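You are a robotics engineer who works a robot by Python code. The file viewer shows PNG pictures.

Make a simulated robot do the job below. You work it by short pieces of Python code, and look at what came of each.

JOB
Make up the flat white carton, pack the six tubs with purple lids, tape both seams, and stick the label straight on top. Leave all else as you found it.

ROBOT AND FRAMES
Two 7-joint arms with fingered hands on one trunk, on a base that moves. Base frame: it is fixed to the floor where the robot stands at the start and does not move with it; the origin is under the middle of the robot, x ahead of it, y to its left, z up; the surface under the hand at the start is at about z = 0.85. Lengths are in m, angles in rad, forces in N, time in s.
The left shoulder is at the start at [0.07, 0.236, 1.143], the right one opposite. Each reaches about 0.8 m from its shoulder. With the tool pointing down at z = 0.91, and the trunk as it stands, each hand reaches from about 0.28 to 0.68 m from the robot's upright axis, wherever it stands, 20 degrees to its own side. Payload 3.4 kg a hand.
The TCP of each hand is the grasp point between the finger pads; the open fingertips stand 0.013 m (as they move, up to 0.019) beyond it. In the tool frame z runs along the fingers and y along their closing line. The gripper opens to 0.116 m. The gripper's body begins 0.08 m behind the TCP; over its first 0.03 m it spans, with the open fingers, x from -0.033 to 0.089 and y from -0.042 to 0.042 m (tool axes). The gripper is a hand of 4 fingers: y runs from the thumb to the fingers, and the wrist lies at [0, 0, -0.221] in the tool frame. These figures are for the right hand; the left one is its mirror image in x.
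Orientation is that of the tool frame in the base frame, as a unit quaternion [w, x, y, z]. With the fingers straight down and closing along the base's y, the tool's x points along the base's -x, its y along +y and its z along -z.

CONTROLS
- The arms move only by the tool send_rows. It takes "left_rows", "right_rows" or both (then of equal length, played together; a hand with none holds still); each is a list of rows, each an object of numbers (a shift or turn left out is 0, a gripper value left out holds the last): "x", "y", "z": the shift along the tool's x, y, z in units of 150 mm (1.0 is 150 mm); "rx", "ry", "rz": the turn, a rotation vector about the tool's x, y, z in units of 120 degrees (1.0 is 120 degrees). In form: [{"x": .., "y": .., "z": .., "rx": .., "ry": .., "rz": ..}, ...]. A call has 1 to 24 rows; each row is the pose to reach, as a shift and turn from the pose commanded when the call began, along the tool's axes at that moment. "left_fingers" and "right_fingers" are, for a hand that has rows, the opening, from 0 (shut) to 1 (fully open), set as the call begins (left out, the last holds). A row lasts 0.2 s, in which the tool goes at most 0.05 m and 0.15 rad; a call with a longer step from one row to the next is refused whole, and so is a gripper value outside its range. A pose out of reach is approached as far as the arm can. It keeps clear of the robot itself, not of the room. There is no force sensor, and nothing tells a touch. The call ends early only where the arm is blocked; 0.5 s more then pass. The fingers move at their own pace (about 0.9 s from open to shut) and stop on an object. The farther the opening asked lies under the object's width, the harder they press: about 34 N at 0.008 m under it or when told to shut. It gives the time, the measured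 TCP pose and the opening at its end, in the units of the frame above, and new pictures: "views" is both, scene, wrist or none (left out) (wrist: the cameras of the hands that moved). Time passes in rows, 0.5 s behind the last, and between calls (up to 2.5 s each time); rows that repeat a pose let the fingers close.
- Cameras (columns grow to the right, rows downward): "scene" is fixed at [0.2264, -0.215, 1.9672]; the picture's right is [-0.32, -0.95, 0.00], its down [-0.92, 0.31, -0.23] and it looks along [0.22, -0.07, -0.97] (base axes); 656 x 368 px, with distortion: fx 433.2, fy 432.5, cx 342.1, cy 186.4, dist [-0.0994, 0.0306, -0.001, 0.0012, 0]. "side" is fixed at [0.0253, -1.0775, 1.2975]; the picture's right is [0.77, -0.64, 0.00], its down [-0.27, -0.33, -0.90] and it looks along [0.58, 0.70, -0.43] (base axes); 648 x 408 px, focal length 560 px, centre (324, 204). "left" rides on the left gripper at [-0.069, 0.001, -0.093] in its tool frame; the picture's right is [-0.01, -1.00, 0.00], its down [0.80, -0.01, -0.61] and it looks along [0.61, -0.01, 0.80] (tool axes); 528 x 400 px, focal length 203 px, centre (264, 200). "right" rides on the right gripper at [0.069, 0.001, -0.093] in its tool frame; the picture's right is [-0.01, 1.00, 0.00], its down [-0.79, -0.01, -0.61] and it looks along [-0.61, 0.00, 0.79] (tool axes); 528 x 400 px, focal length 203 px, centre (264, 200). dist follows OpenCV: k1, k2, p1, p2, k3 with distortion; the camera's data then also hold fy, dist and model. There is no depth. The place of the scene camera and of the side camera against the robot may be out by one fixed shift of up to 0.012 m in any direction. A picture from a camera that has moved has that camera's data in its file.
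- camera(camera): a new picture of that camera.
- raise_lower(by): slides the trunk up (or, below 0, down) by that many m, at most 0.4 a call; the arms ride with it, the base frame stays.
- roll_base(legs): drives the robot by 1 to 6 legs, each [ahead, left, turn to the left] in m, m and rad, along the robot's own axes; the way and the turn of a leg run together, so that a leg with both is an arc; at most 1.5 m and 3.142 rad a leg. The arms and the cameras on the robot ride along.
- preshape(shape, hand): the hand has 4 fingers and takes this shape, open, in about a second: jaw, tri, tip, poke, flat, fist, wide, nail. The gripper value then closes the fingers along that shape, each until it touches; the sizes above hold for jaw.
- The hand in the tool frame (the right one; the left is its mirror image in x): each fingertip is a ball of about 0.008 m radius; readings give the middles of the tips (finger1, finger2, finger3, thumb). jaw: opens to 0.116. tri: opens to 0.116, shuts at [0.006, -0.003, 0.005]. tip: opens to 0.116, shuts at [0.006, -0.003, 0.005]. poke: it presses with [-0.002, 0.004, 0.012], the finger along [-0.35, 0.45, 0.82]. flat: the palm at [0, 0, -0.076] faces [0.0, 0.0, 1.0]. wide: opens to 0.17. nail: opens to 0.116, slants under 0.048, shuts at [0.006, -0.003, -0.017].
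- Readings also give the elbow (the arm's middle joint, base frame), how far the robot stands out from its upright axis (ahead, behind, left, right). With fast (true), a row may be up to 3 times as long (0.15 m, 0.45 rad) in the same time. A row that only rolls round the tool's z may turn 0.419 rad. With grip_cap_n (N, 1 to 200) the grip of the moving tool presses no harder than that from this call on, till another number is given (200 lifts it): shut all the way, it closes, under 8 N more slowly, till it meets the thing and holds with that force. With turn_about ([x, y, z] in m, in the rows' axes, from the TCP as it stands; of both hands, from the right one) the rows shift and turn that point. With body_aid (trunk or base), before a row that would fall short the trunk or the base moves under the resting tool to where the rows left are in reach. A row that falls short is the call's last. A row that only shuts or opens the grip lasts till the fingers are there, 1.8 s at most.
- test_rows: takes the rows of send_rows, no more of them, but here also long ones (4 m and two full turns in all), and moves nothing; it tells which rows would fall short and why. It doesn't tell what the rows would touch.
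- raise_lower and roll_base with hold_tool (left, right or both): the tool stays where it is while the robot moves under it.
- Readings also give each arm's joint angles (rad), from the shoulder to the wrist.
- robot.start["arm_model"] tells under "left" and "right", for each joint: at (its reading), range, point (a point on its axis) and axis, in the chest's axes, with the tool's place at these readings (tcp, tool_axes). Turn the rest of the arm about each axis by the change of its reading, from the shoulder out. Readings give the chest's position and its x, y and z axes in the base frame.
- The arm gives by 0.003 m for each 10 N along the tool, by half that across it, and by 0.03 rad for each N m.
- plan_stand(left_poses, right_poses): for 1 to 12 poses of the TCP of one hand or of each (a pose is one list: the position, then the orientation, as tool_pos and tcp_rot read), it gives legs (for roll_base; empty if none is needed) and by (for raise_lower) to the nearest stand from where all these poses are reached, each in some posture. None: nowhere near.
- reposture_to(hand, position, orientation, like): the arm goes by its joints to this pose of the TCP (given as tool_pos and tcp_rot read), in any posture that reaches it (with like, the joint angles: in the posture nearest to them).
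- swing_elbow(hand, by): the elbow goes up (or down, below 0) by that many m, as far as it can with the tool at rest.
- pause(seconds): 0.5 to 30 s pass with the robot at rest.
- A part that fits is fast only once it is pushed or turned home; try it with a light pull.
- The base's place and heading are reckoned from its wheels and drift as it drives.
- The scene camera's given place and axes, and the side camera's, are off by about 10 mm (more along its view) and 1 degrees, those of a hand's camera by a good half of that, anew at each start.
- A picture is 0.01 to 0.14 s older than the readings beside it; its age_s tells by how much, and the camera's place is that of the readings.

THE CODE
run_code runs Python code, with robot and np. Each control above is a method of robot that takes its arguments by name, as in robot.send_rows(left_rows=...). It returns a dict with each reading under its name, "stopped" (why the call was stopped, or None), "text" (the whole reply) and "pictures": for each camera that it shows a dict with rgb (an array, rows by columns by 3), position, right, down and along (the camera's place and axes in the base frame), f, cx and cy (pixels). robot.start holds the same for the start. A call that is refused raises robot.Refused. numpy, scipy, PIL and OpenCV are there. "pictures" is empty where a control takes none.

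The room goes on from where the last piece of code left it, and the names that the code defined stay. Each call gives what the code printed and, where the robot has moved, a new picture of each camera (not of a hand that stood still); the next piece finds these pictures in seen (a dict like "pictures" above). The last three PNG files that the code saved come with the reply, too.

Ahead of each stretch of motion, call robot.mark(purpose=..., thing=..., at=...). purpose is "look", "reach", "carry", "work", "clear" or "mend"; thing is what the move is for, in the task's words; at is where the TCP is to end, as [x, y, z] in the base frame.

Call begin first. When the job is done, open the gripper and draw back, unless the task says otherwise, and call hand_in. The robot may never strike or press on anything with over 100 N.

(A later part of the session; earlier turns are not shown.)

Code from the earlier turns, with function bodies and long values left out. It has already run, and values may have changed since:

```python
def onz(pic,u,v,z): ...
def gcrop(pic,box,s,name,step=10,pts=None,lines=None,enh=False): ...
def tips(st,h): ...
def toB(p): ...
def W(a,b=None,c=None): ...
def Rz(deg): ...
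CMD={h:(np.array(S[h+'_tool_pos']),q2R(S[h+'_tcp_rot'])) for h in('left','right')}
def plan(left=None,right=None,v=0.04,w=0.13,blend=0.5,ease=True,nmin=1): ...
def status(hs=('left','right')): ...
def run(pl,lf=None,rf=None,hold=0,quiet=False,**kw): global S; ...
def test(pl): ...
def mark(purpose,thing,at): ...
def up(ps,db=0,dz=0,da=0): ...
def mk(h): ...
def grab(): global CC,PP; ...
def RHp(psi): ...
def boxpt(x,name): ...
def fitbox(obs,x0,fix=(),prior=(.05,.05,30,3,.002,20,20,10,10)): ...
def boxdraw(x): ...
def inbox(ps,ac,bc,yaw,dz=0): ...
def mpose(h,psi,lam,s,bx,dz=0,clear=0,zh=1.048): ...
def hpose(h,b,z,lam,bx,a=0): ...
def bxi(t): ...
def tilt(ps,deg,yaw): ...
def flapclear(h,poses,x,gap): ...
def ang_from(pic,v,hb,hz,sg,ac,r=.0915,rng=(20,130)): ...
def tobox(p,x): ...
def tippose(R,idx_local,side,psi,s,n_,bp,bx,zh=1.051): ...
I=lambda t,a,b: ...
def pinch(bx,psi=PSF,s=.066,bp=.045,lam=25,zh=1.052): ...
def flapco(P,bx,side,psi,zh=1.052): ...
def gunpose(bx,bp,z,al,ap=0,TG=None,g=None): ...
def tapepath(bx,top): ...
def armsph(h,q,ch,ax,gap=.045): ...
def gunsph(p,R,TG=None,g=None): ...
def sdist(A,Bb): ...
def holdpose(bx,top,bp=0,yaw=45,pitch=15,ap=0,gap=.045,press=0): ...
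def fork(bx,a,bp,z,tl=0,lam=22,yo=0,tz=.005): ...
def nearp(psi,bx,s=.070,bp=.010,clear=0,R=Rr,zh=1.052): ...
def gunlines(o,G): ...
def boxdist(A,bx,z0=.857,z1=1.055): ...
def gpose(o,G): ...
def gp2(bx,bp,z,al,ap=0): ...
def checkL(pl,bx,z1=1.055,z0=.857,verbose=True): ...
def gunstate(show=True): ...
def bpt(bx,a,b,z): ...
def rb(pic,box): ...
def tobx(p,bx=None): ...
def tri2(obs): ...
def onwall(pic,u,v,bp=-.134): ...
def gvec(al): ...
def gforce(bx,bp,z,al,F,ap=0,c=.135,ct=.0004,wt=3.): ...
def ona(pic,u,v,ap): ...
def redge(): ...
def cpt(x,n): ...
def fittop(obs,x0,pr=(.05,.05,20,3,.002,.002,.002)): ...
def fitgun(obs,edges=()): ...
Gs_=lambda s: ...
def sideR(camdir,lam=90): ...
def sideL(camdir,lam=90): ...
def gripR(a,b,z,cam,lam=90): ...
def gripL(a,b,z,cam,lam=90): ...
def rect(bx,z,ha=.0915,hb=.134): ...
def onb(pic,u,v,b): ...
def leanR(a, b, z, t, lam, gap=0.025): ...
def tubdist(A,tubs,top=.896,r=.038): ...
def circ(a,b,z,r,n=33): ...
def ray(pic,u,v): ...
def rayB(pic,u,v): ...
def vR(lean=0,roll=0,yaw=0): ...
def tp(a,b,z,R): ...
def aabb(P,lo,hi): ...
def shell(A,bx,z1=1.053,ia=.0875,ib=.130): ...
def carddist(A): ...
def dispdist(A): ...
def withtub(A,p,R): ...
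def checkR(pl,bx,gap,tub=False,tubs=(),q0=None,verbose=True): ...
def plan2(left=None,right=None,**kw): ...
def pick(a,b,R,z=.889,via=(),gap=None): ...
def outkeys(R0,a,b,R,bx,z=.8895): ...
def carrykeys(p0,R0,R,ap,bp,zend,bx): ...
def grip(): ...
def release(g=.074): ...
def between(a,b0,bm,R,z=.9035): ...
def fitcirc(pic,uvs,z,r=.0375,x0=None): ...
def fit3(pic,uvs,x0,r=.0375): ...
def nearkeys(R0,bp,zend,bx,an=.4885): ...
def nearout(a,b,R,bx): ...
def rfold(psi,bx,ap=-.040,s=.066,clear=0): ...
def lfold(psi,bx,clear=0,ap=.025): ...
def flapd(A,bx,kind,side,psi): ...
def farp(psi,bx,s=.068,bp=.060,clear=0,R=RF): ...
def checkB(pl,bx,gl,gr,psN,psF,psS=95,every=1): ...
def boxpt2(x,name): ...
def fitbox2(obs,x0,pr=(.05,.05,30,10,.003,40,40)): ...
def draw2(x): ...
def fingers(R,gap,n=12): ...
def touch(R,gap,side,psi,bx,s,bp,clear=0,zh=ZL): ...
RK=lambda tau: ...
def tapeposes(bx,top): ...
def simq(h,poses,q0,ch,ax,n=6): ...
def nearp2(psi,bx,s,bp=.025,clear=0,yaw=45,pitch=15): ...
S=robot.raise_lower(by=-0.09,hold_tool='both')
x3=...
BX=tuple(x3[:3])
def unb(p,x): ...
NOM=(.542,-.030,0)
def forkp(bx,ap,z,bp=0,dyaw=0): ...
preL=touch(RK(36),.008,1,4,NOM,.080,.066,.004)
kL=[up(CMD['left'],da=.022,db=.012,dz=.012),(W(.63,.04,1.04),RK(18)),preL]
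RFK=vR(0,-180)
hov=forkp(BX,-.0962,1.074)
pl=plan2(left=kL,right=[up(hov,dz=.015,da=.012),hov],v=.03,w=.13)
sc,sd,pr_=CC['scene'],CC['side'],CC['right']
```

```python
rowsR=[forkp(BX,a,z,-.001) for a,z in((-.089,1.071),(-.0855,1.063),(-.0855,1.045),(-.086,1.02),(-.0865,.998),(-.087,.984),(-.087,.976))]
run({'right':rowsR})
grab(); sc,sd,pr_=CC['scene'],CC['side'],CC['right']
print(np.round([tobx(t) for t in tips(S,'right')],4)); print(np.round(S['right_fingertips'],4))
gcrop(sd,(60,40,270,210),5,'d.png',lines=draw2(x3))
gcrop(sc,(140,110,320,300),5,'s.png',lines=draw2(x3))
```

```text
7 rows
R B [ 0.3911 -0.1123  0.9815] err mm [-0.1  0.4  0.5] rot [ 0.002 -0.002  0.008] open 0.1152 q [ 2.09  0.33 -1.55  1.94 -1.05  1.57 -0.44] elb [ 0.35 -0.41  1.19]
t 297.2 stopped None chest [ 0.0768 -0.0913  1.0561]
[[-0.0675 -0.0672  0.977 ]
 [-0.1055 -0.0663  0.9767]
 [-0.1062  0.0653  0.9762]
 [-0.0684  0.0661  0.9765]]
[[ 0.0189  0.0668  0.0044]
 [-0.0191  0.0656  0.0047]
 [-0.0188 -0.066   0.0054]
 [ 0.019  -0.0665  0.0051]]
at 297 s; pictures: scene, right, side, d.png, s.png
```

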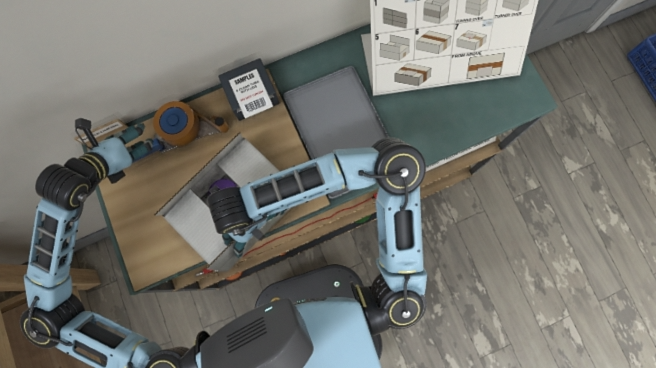

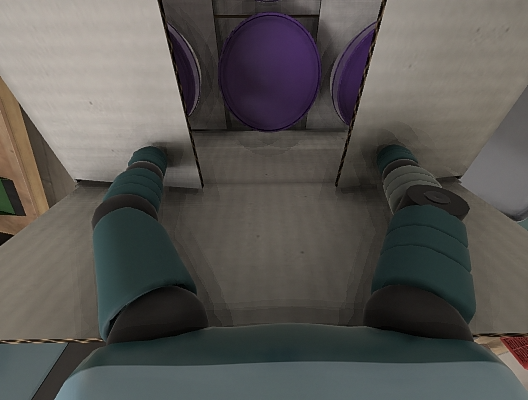

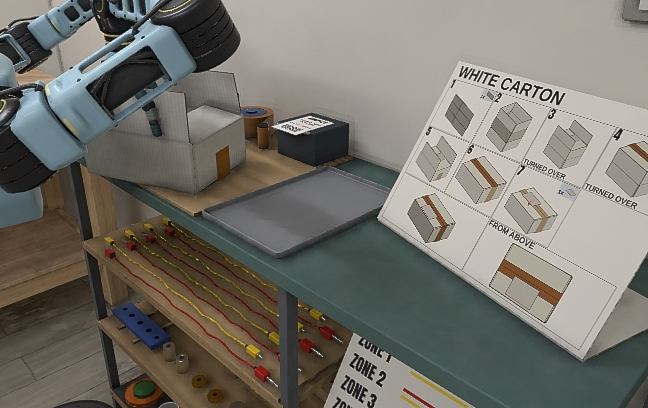

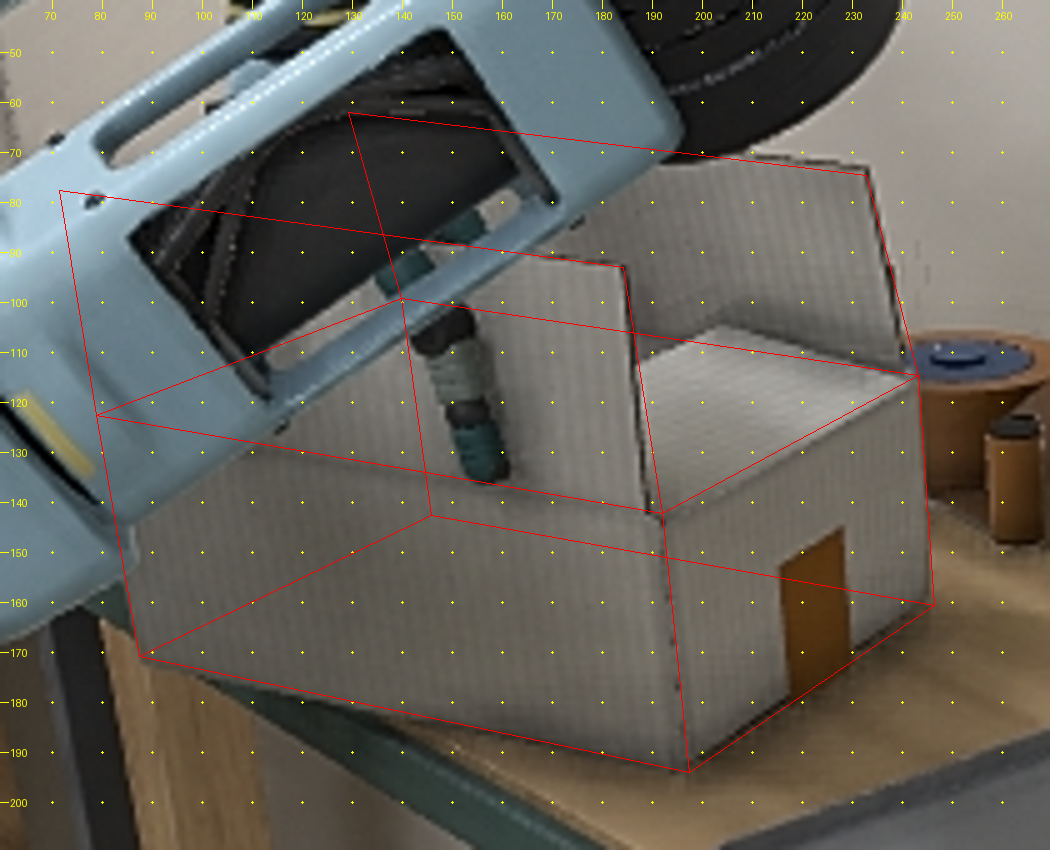

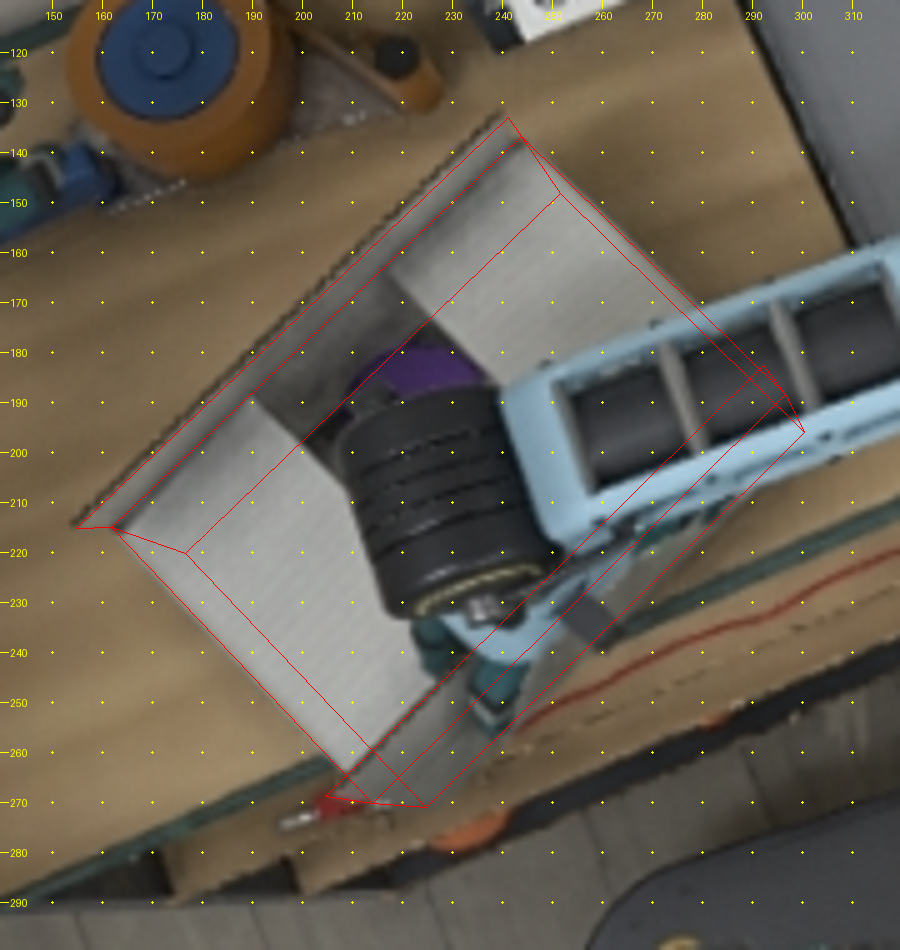

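```python
path=[BX,(.492,-.061,21.5),(.515,-.044,18),(.535,-.033,9),NOM]
k=[forkp(path[0],-.087,.9715)]+[forkp(p,-.086,.9715) for p in path[1:]]
pl=plan(right=k,v=.016,w=.07)
checkB(pl,NOM,.008,.116,-2,12,every=4)
mark('mend','carton (draw it back and square)',k[-1][0])
run(pl)
grab(); sc,sd,pr_=CC['scene'],CC['side'],CC['right']
xn=np.array([*NOM,-1.3,.9646,0,13])
gcrop(sd,(80,40,280,210),5,'d.png',lines=draw2(xn))
gcrop(sc,(100,100,300,260),5,'s.png',lines=draw2(xn))
```

```text
0 e 0.000 0.000 [ 1.5  1.  -1.   1.8 -1.6  1.3 -0.9] [ 2.1  0.3 -1.6  1.9 -1.1  1.6 -0.4] LR (0.15, 28, 15) Lfar (0.012, 22) Lnear (0.112, 9) Rfar (0.13, 15) Rnear (-0.001, 15)
4 e 0.000 0.000 [ 1.5  1.  -1.   1.8 -1.6  1.3 -0.9] [ 2.1  0.1 -1.6  1.6 -1.1  1.6 -0.5] LR (0.095, 28, 15) Lfar (0.012, 22) Lnear (0.112, 9) Rfar (0.087, 15) Rnear (-0.019, 14)
8 e 0.000 0.000 [ 1.5  1.  -1.   1.8 -1.6  1.3 -0.9] [ 2.1 -0.  -1.7  1.4 -1.   1.5 -0.3] LR (0.069, 28, 15) Lfar (0.012, 22) Lnear (0.112, 9) Rfar (0.066, 15) Rnear (-0.022, 14)
9 e 0.000 0.000 [ 1.5  1.  -1.   1.8 -1.6  1.3 -0.9] [ 2.1 -0.  -1.7  1.4 -1.   1.5 -0.2] LR (0.068, 28, 15) Lfar (0.012, 22) Lnear (0.112, 9) Rfar (0.065, 15) Rnear (-0.022, 14)
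10 rows
R B [ 0.456  -0.0307  0.9758] err mm [-0.  -0.7 -0.7] rot [-0.    -0.006  0.012] open 0.1153 q [ 2.07 -0.02 -1.63  1.46 -1.07  1.57 -0.22] elb [ 0.36 -0.32  1.19]
t 299.7 stopped None chest [ 0.0769 -0.0911  1.0561]
at 300 s; pictures: scene, right, side, d.png, s.png
```

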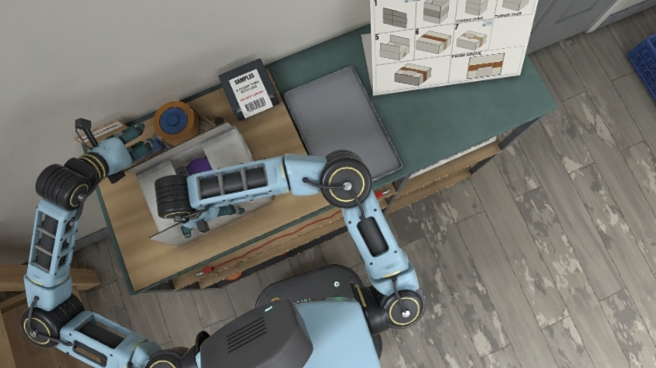

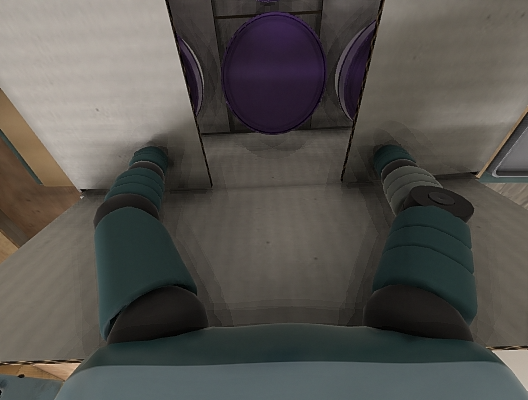

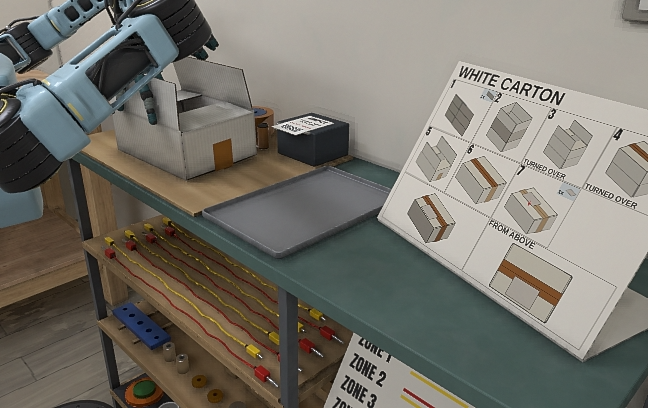

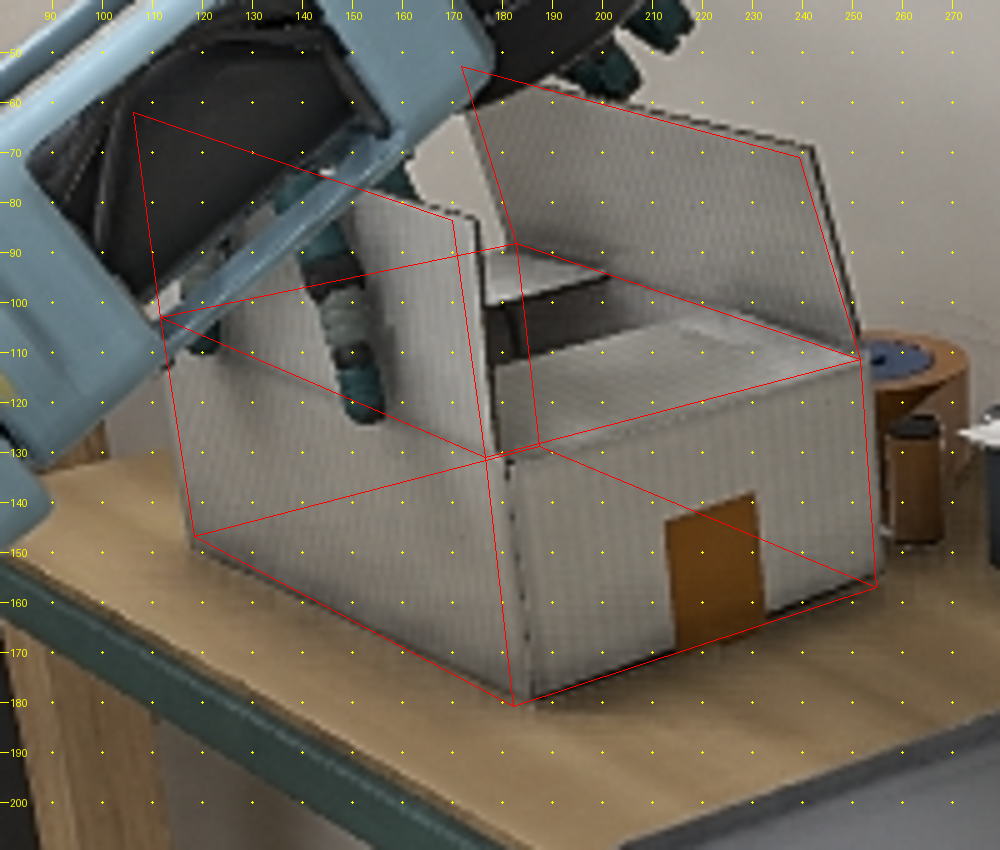

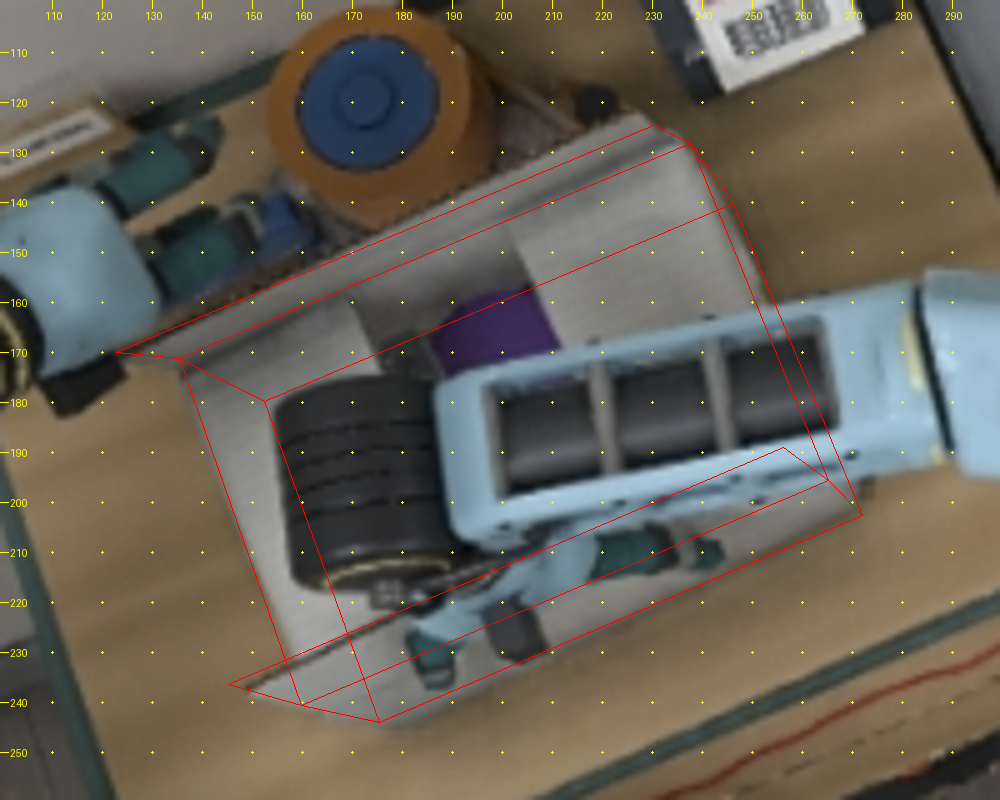

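```python
x4=fitbox2([(sc,'tFR',227.5,122),(sc,'tNL',148,237.3),(sd,'tNR',174.5,83),(sd,'tFR',242,69),(sd,'wNR',186,179),(sd,'wFR',256,154),(sd,'wNL',118.5,148.5),(sd,'hNR',180.5,130.5),(sd,'hFR',253,109.5),(sd,'hFL',182,87.5),(sc,'wNR',274,199),(sc,'hFR',237,126)],[.542,-.03,2,-1.3,.966,0,12])
BX=tuple(x4[:3])
for u,v in((211,186),(342,181)): print('short tip',np.round(unb(bpt(BX,*ona(pr_,u,v,-.087)),x4),4))
print('L tips in box',np.round([tobx(t) for t in tips(S,'left')],4))
HB_=(BX[0]-.002,BX[1],BX[2])
Lp=[(8,36,.080),(18,35.5,.077),(30,34,.074),(42,31,.072),(54,25,.070),(65,18,.069),(76,10,.068),(85,3,.068)]
plL=[touch(RK(t),.008,1,p,HB_,s,.068,zh=.9675) for p,t,s in Lp]+[touch(RK(-1),.008,1,90,HB_,.068,.068,zh=.9665)]
print([np.round(toB(p),3) for p,_ in [CMD['left']]+plL])
pl={'left':plL}
checkB(pl,BX,.008,.116,0,[x[0] for x in Lp]+[90])
r=test(pl)
```

```text
[ 0.5433 -0.0325  2.0336 -1.8447  0.9669  0.7977 11.4012] [ 1.4 -0.4  0.1 -0.4 -0.3 -0.  -0.1 -0.1  0.4  1.1  0.7  1.  -0.4 -1.2 -0.  -0.   0.2  0.  -1.  -0.3 -1.   0.5 -0.7  0. ]
short tip [-0.0836  0.0418  0.9695]
short tip [-0.0836 -0.0407  0.9681]
L tips in box [[0.1412 0.0718 1.0686]
 [0.1103 0.0722 1.0473]
 [0.1027 0.0513 1.0566]
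 [0.1336 0.0511 1.0788]]
[array([0.661, 0.036, 1.067]), array([0.646, 0.039, 1.069]), array([0.63 , 0.039, 1.065]), array([0.613, 0.038, 1.057]), array([0.599, 0.038, 1.046]), array([0.59 , 0.037, 1.034]), array([0.585, 0.037, 1.021]), array([0.582, 0.037, 1.007]), array([0.58 , 0.037, 0.995]), array([0.58 , 0.037, 0.987])]
0 e 0.000 0.000 [ 1.5  1.  -1.   1.8 -1.6  1.3 -0.8] [ 2.1 -0.  -1.6  1.5 -1.1  1.6 -0.2] LR (0.064, 28, 15) Lfar (-0.0, 21) Lnear (0.117, 9) Rfar (0.076, 15) Rnear (-0.022, 14)
1 e 0.000 0.000 [ 1.5  1.  -1.   1.9 -1.6  1.3 -0.8] [ 2.1 -0.  -1.6  1.5 -1.1  1.6 -0.2] LR (0.052, 28, 15) Lfar (-0.0, 21) Lnear (0.107, 14) Rfar (0.062, 15) Rnear (-0.022, 14)
2 e 0.000 0.000 [ 1.5  1.1 -1.   2.  -1.6  1.3 -0.7] [ 2.1 -0.  -1.6  1.5 -1.1  1.6 -0.2] LR (0.038, 28, 15) Lfar (-0.0, 21) Lnear (0.09, 14) Rfar (0.049, 15) Rnear (-0.022, 14)
3 e 0.000 0.000 [ 1.5  1.1 -1.   2.  -1.5  1.3 -0.7] [ 2.1 -0.  -1.6  1.5 -1.1  1.6 -0.2] LR (0.029, 28, 15) Lfar (-0.0, 17) Lnear (0.077, 14) Rfar (0.043, 15) Rnear (-0.022, 14)
4 e 0.000 0.000 [ 1.5  1.1 -1.   2.  -1.5  1.4 -0.7] [ 2.1 -0.  -1.6  1.5 -1.1  1.6 -0.2] LR (0.026, 28, 15) Lfar (0.0, 17) Lnear (0.073, 14) Rfar (0.045, 15) Rnear (-0.022, 14)
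5 e 0.000 0.000 [ 1.5  1.1 -1.   1.9 -1.4  1.5 -0.7] [ 2.1 -0.  -1.6  1.5 -1.1  1.6 -0.2] LR (0.026, 28, 15) Lfar (0.001, 17) Lnear (0.073, 14) Rfar (0.054, 15) Rnear (-0.022, 14)
6 e 0.000 0.000 [ 1.5  1.  -1.   1.8 -1.3  1.5 -0.7] [ 2.1 -0.  -1.6  1.5 -1.1  1.6 -0.2] LR (0.03, 28, 15) Lfar (0.001, 17) Lnear (0.077, 14) Rfar (0.063, 25) Rnear (-0.022, 14)
7 e 0.000 0.000 [ 1.5  1.  -1.1  1.7 -1.3  1.6 -0.6] [ 2.1 -0.  -1.6  1.5 -1.1  1.6 -0.2] LR (0.036, 28, 15) Lfar (0.001, 17) Lnear (0.082, 14) Rfar (0.061, 23) Rnear (-0.022, 14)
8 e 0.000 0.000 [ 1.5  0.9 -1.1  1.7 -1.2  1.6 -0.6] [ 2.1 -0.  -1.6  1.5 -1.1  1.6 -0.2] LR (0.04, 28, 15) Lfar (0.0, 29) Lnear (0.087, 14) Rfar (0.061, 23) Rnear (-0.022, 14)
9 rows: every row is in reach
left fingertips at the last pose, as now bent (base frame): [[0.59, 0.104, 0.975], [0.552, 0.098, 0.976], [0.555, 0.076, 0.988], [0.593, 0.082, 0.987]]
at 300 s; pictures: scene, side
```

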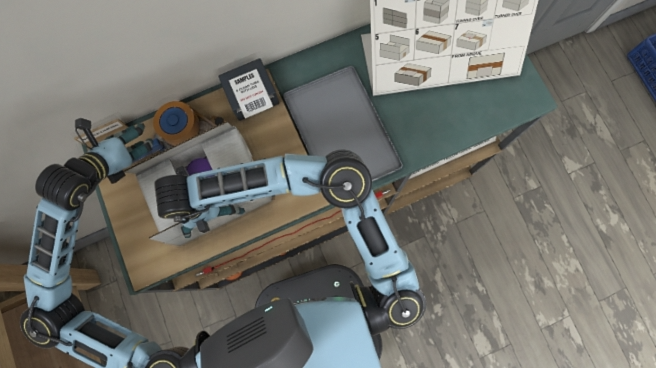

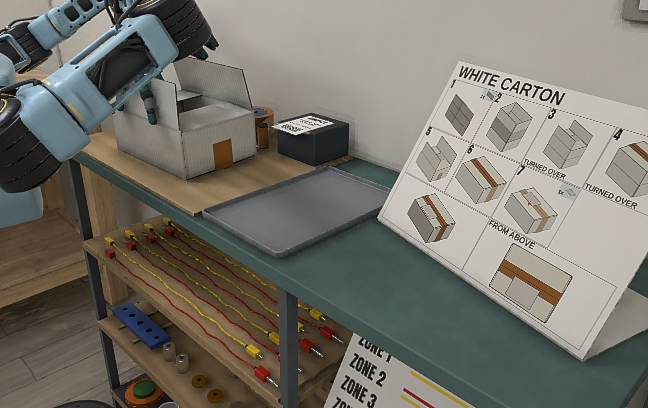

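```python
BPL=.058
plL=[touch(RK(t),.008,1,p,HB_,s,BPL,zh=.9685) for p,t,s in Lp]
mark('work','far long flap',plL[-1][0])
run({'left':plL[:4]}); status(['right'])
grab(); sc,sd,pr_=CC['scene'],CC['side'],CC['right']
xn=x4.copy(); xn[6]=42
gcrop(sd,(80,40,280,210),5,'d.png',lines=draw2(xn))
gcrop(sc,(100,100,300,260),5,'s.png',lines=draw2(xn))
```

```text
4 rows
L B [0.5988 0.0274 1.0467] err mm [-0.2 -0.1 -0.6] rot [ 0.005 -0.011 -0.   ] open 0.0072 q [ 1.48  1.07 -0.95  2.01 -1.55  1.36 -0.65] elb [0.34 0.35 1.06]
t 301.1 stopped None chest [ 0.0772 -0.0912  1.0561]
R B [ 0.4562 -0.0306  0.9754] err mm [ 0.2 -0.6 -1.1] rot [ 0.002 -0.006  0.012] open 0.1153 q [ 2.07 -0.02 -1.63  1.46 -1.07  1.56 -0.22] elb [ 0.36 -0.32  1.19]
t 301.1 stopped None chest [ 0.0772 -0.0912  1.0561]
at 301 s; pictures: scene, left, side, d.png, s.png
```

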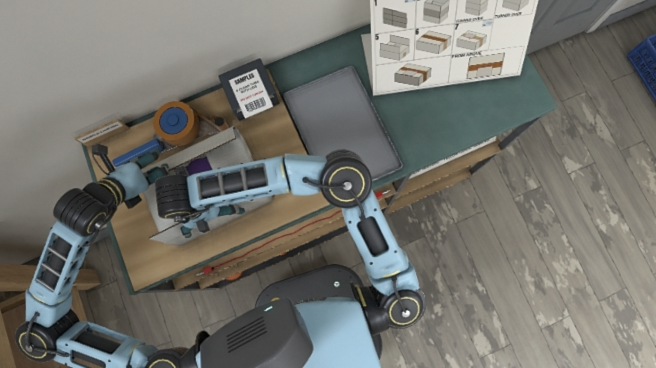

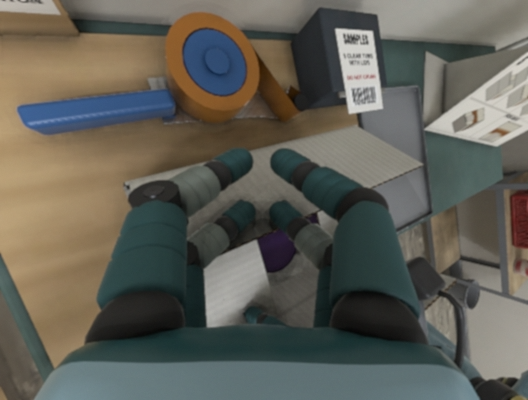

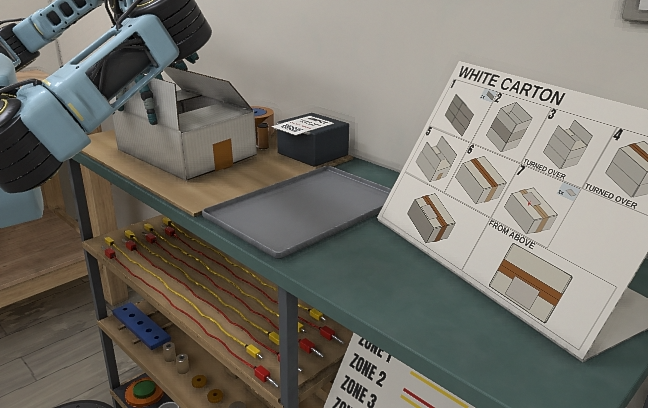

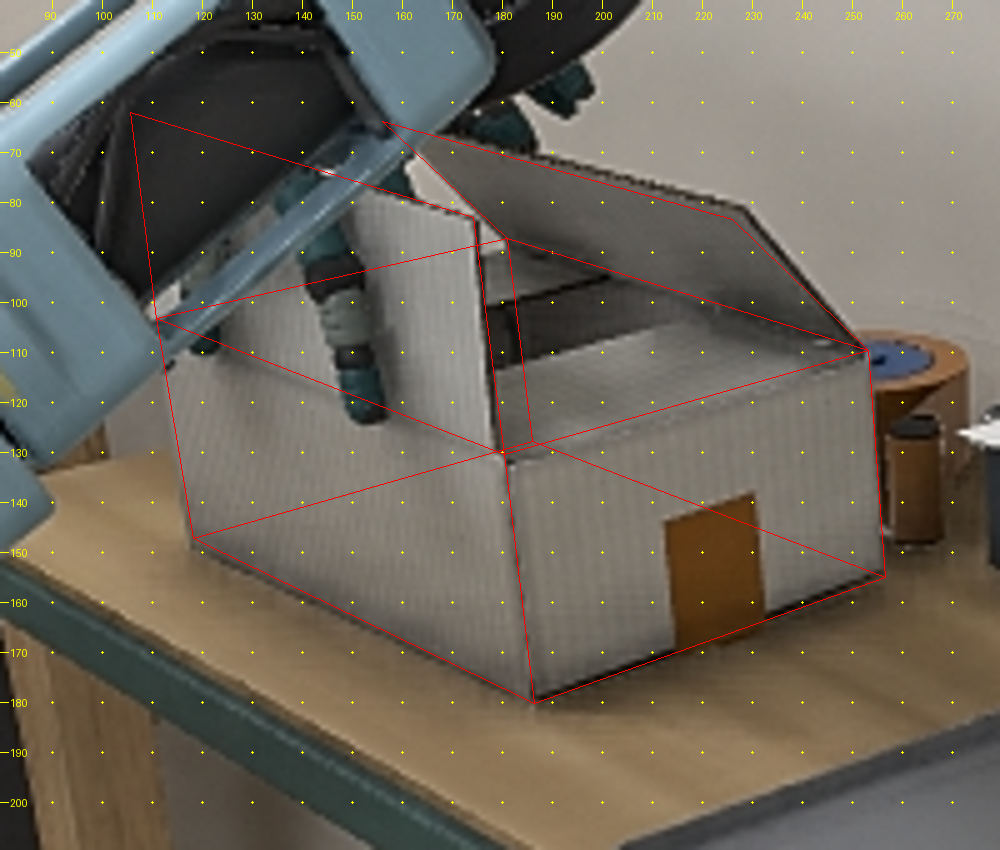

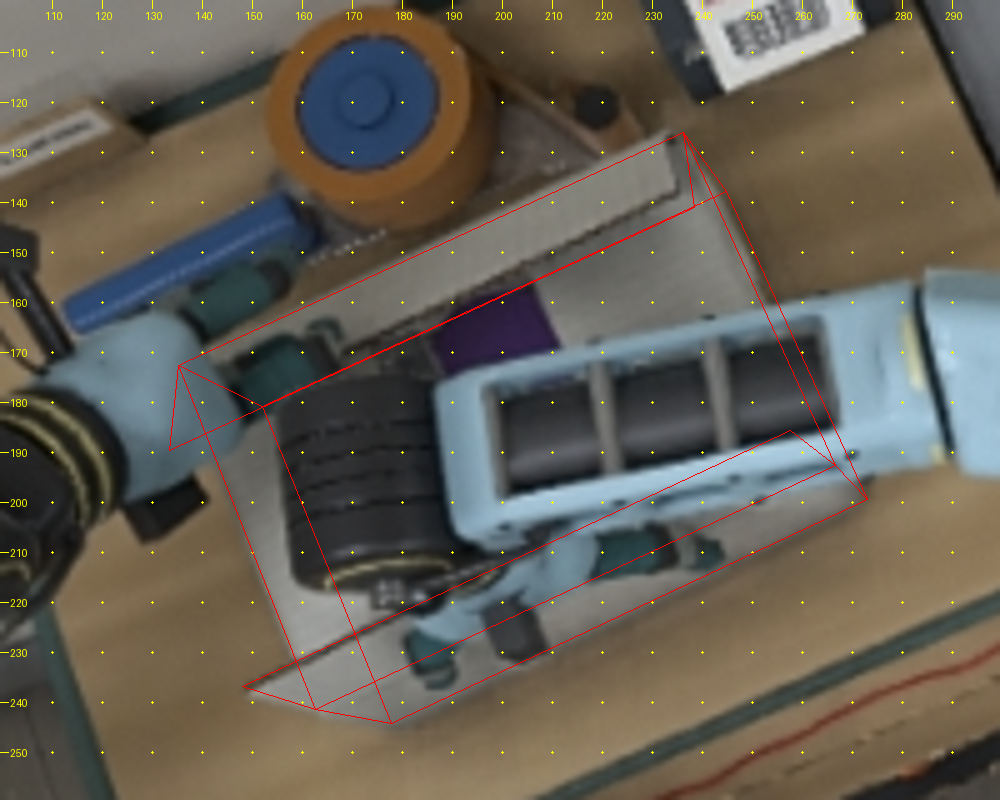

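```python
flatL=touch(RK(0),.008,1,90,HB_,.068,BPL,zh=.9665)
run({'left':plL[4:]+[flatL]}); status(['right'])
print(np.round([tobx(t) for t in tips(S,'left')],4)); print(np.round(S['left_fingertips'],4))
grab(); sc,sd,pr_=CC['scene'],CC['side'],CC['right']
xn=x4.copy(); xn[6]=90
gcrop(sd,(80,40,280,210),5,'d.png',lines=draw2(xn))
gcrop(sc,(100,100,300,260),5,'s.png',lines=draw2(xn))
```

```text
5 rows
L B [0.579  0.027  0.9867] err mm [-0.8  0.2 -0.1] rot [ 0.004 -0.009 -0.001] open 0.0072 q [ 1.44  0.93 -1.01  1.71 -1.28  1.61 -0.6 ] elb [0.37 0.32 1.05]
t 302.6 stopped None chest [ 0.077  -0.0911  1.0561]
R B [ 0.4557 -0.0301  0.9753] err mm [-0.3 -0.1 -1.2] rot [ 0.002 -0.004  0.01 ] open 0.1155 q [ 2.07 -0.02 -1.63  1.45 -1.07  1.56 -0.22] elb [ 0.36 -0.32  1.18]
t 302.6 stopped None chest [ 0.077  -0.0911  1.0561]
[[0.0573 0.0649 0.9775]
 [0.0193 0.0647 0.9778]
 [0.0185 0.0448 0.9878]
 [0.0567 0.0457 0.9882]]
[[-0.0195  0.0104  0.0048]
 [ 0.0185  0.0099  0.0044]
 [ 0.0192 -0.0123  0.0056]
 [-0.019  -0.0115  0.0051]]
at 303 s; pictures: scene, left, side, d.png, s.png
```

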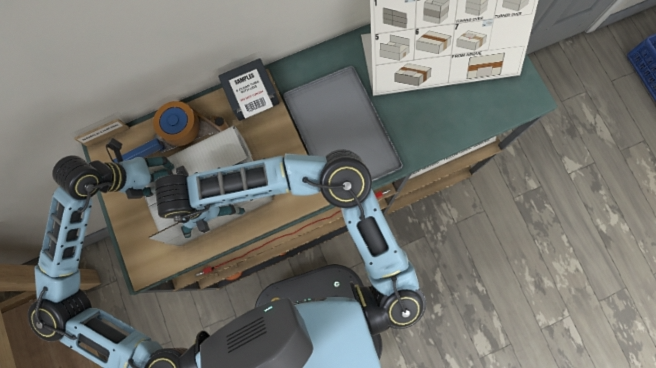

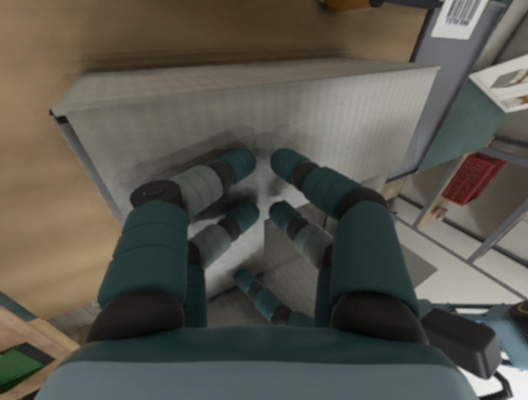

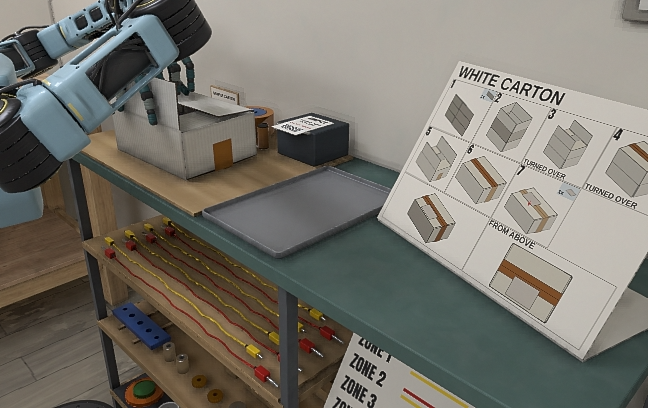

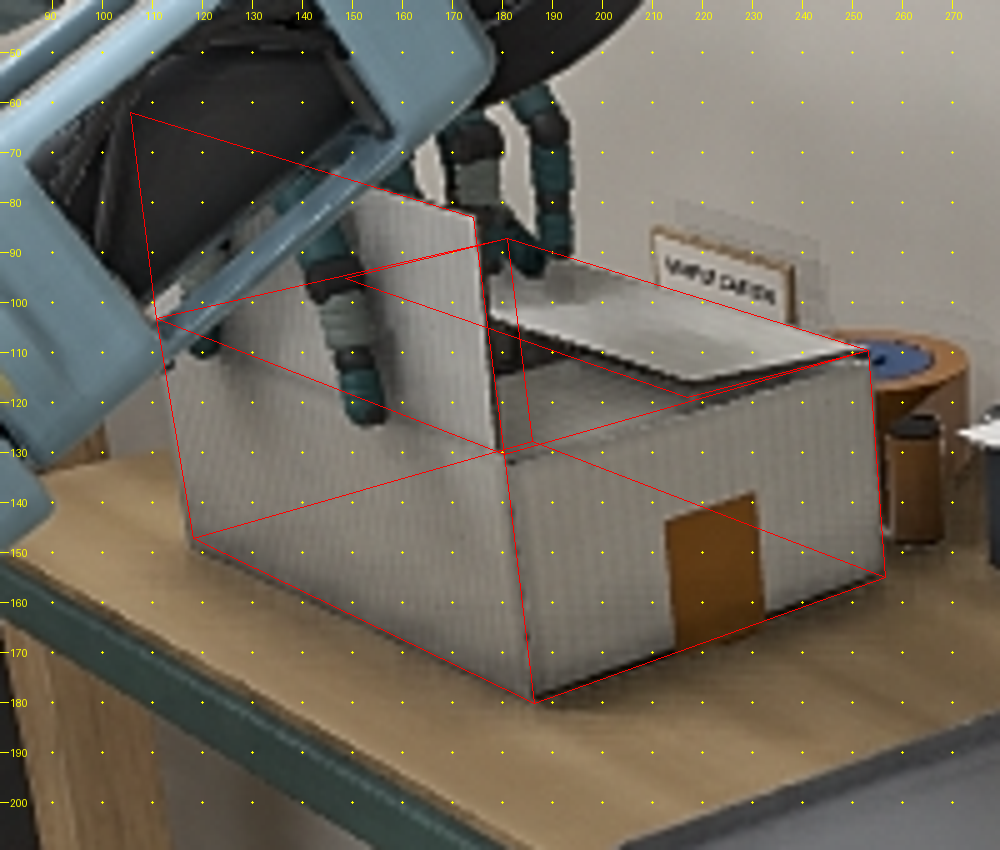

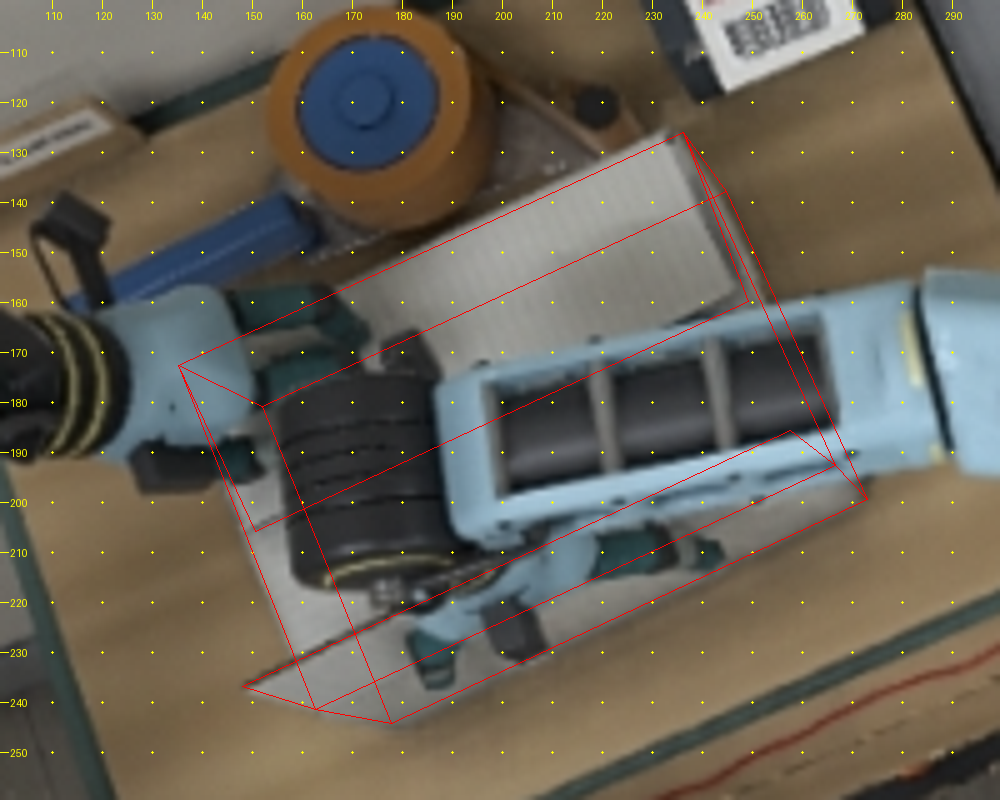

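```python
pL=CMD['left']; pR=CMD['right']
mark('work','far long flap (hold it down)',up(pL,dz=-.009)[0])
run({'left':[up(pL,dz=d) for d in(-.004,-.008,-.009,-.009,-.009)],'right':[up(pR,dz=d,da=a) for d,a in((.002,0),(.012,-.001),(.045,-.002),(.080,-.002),(.102,-.004))]})
print(np.round([tobx(t) for t in tips(S,'left')],4)); print(np.round(S['left_fingertips'],4))
grab(); sc,sd,pr_=CC['scene'],CC['side'],CC['right']
gcrop(sd,(80,40,280,210),5,'d.png',lines=draw2(xn))
gcrop(sc,(100,100,300,260),5,'s.png',lines=draw2(xn))
```

```text
5 rows
L B [0.5799 0.0286 0.9824] err mm [0.2 1.8 4.6] rot [ 0.002 -0.01   0.002] open 0.0073 q [ 1.43  0.93 -1.02  1.72 -1.28  1.6  -0.61] elb [0.37 0.33 1.05]
R B [ 0.4516 -0.0308  1.0761] err mm [-0.4 -0.8 -2.4] rot [-0.    -0.002  0.008] open 0.1155 q [ 2.22 -0.08 -1.52  1.21 -0.96  1.78 -0.3 ] elb [ 0.34 -0.31  1.22]
t 304.3 stopped None chest [ 0.0766 -0.0911  1.0556]
[[0.0579 0.0664 0.9746]
 [0.0203 0.0662 0.9735]
 [0.0195 0.0464 0.9835]
 [0.0577 0.0474 0.9839]]
[[-0.0191  0.0096  0.0037]
 [ 0.0185  0.0099  0.0044]
 [ 0.0192 -0.0123  0.0056]
 [-0.019  -0.0115  0.0051]]
at 304 s; pictures: scene, right, left, side, d.png, s.png
```

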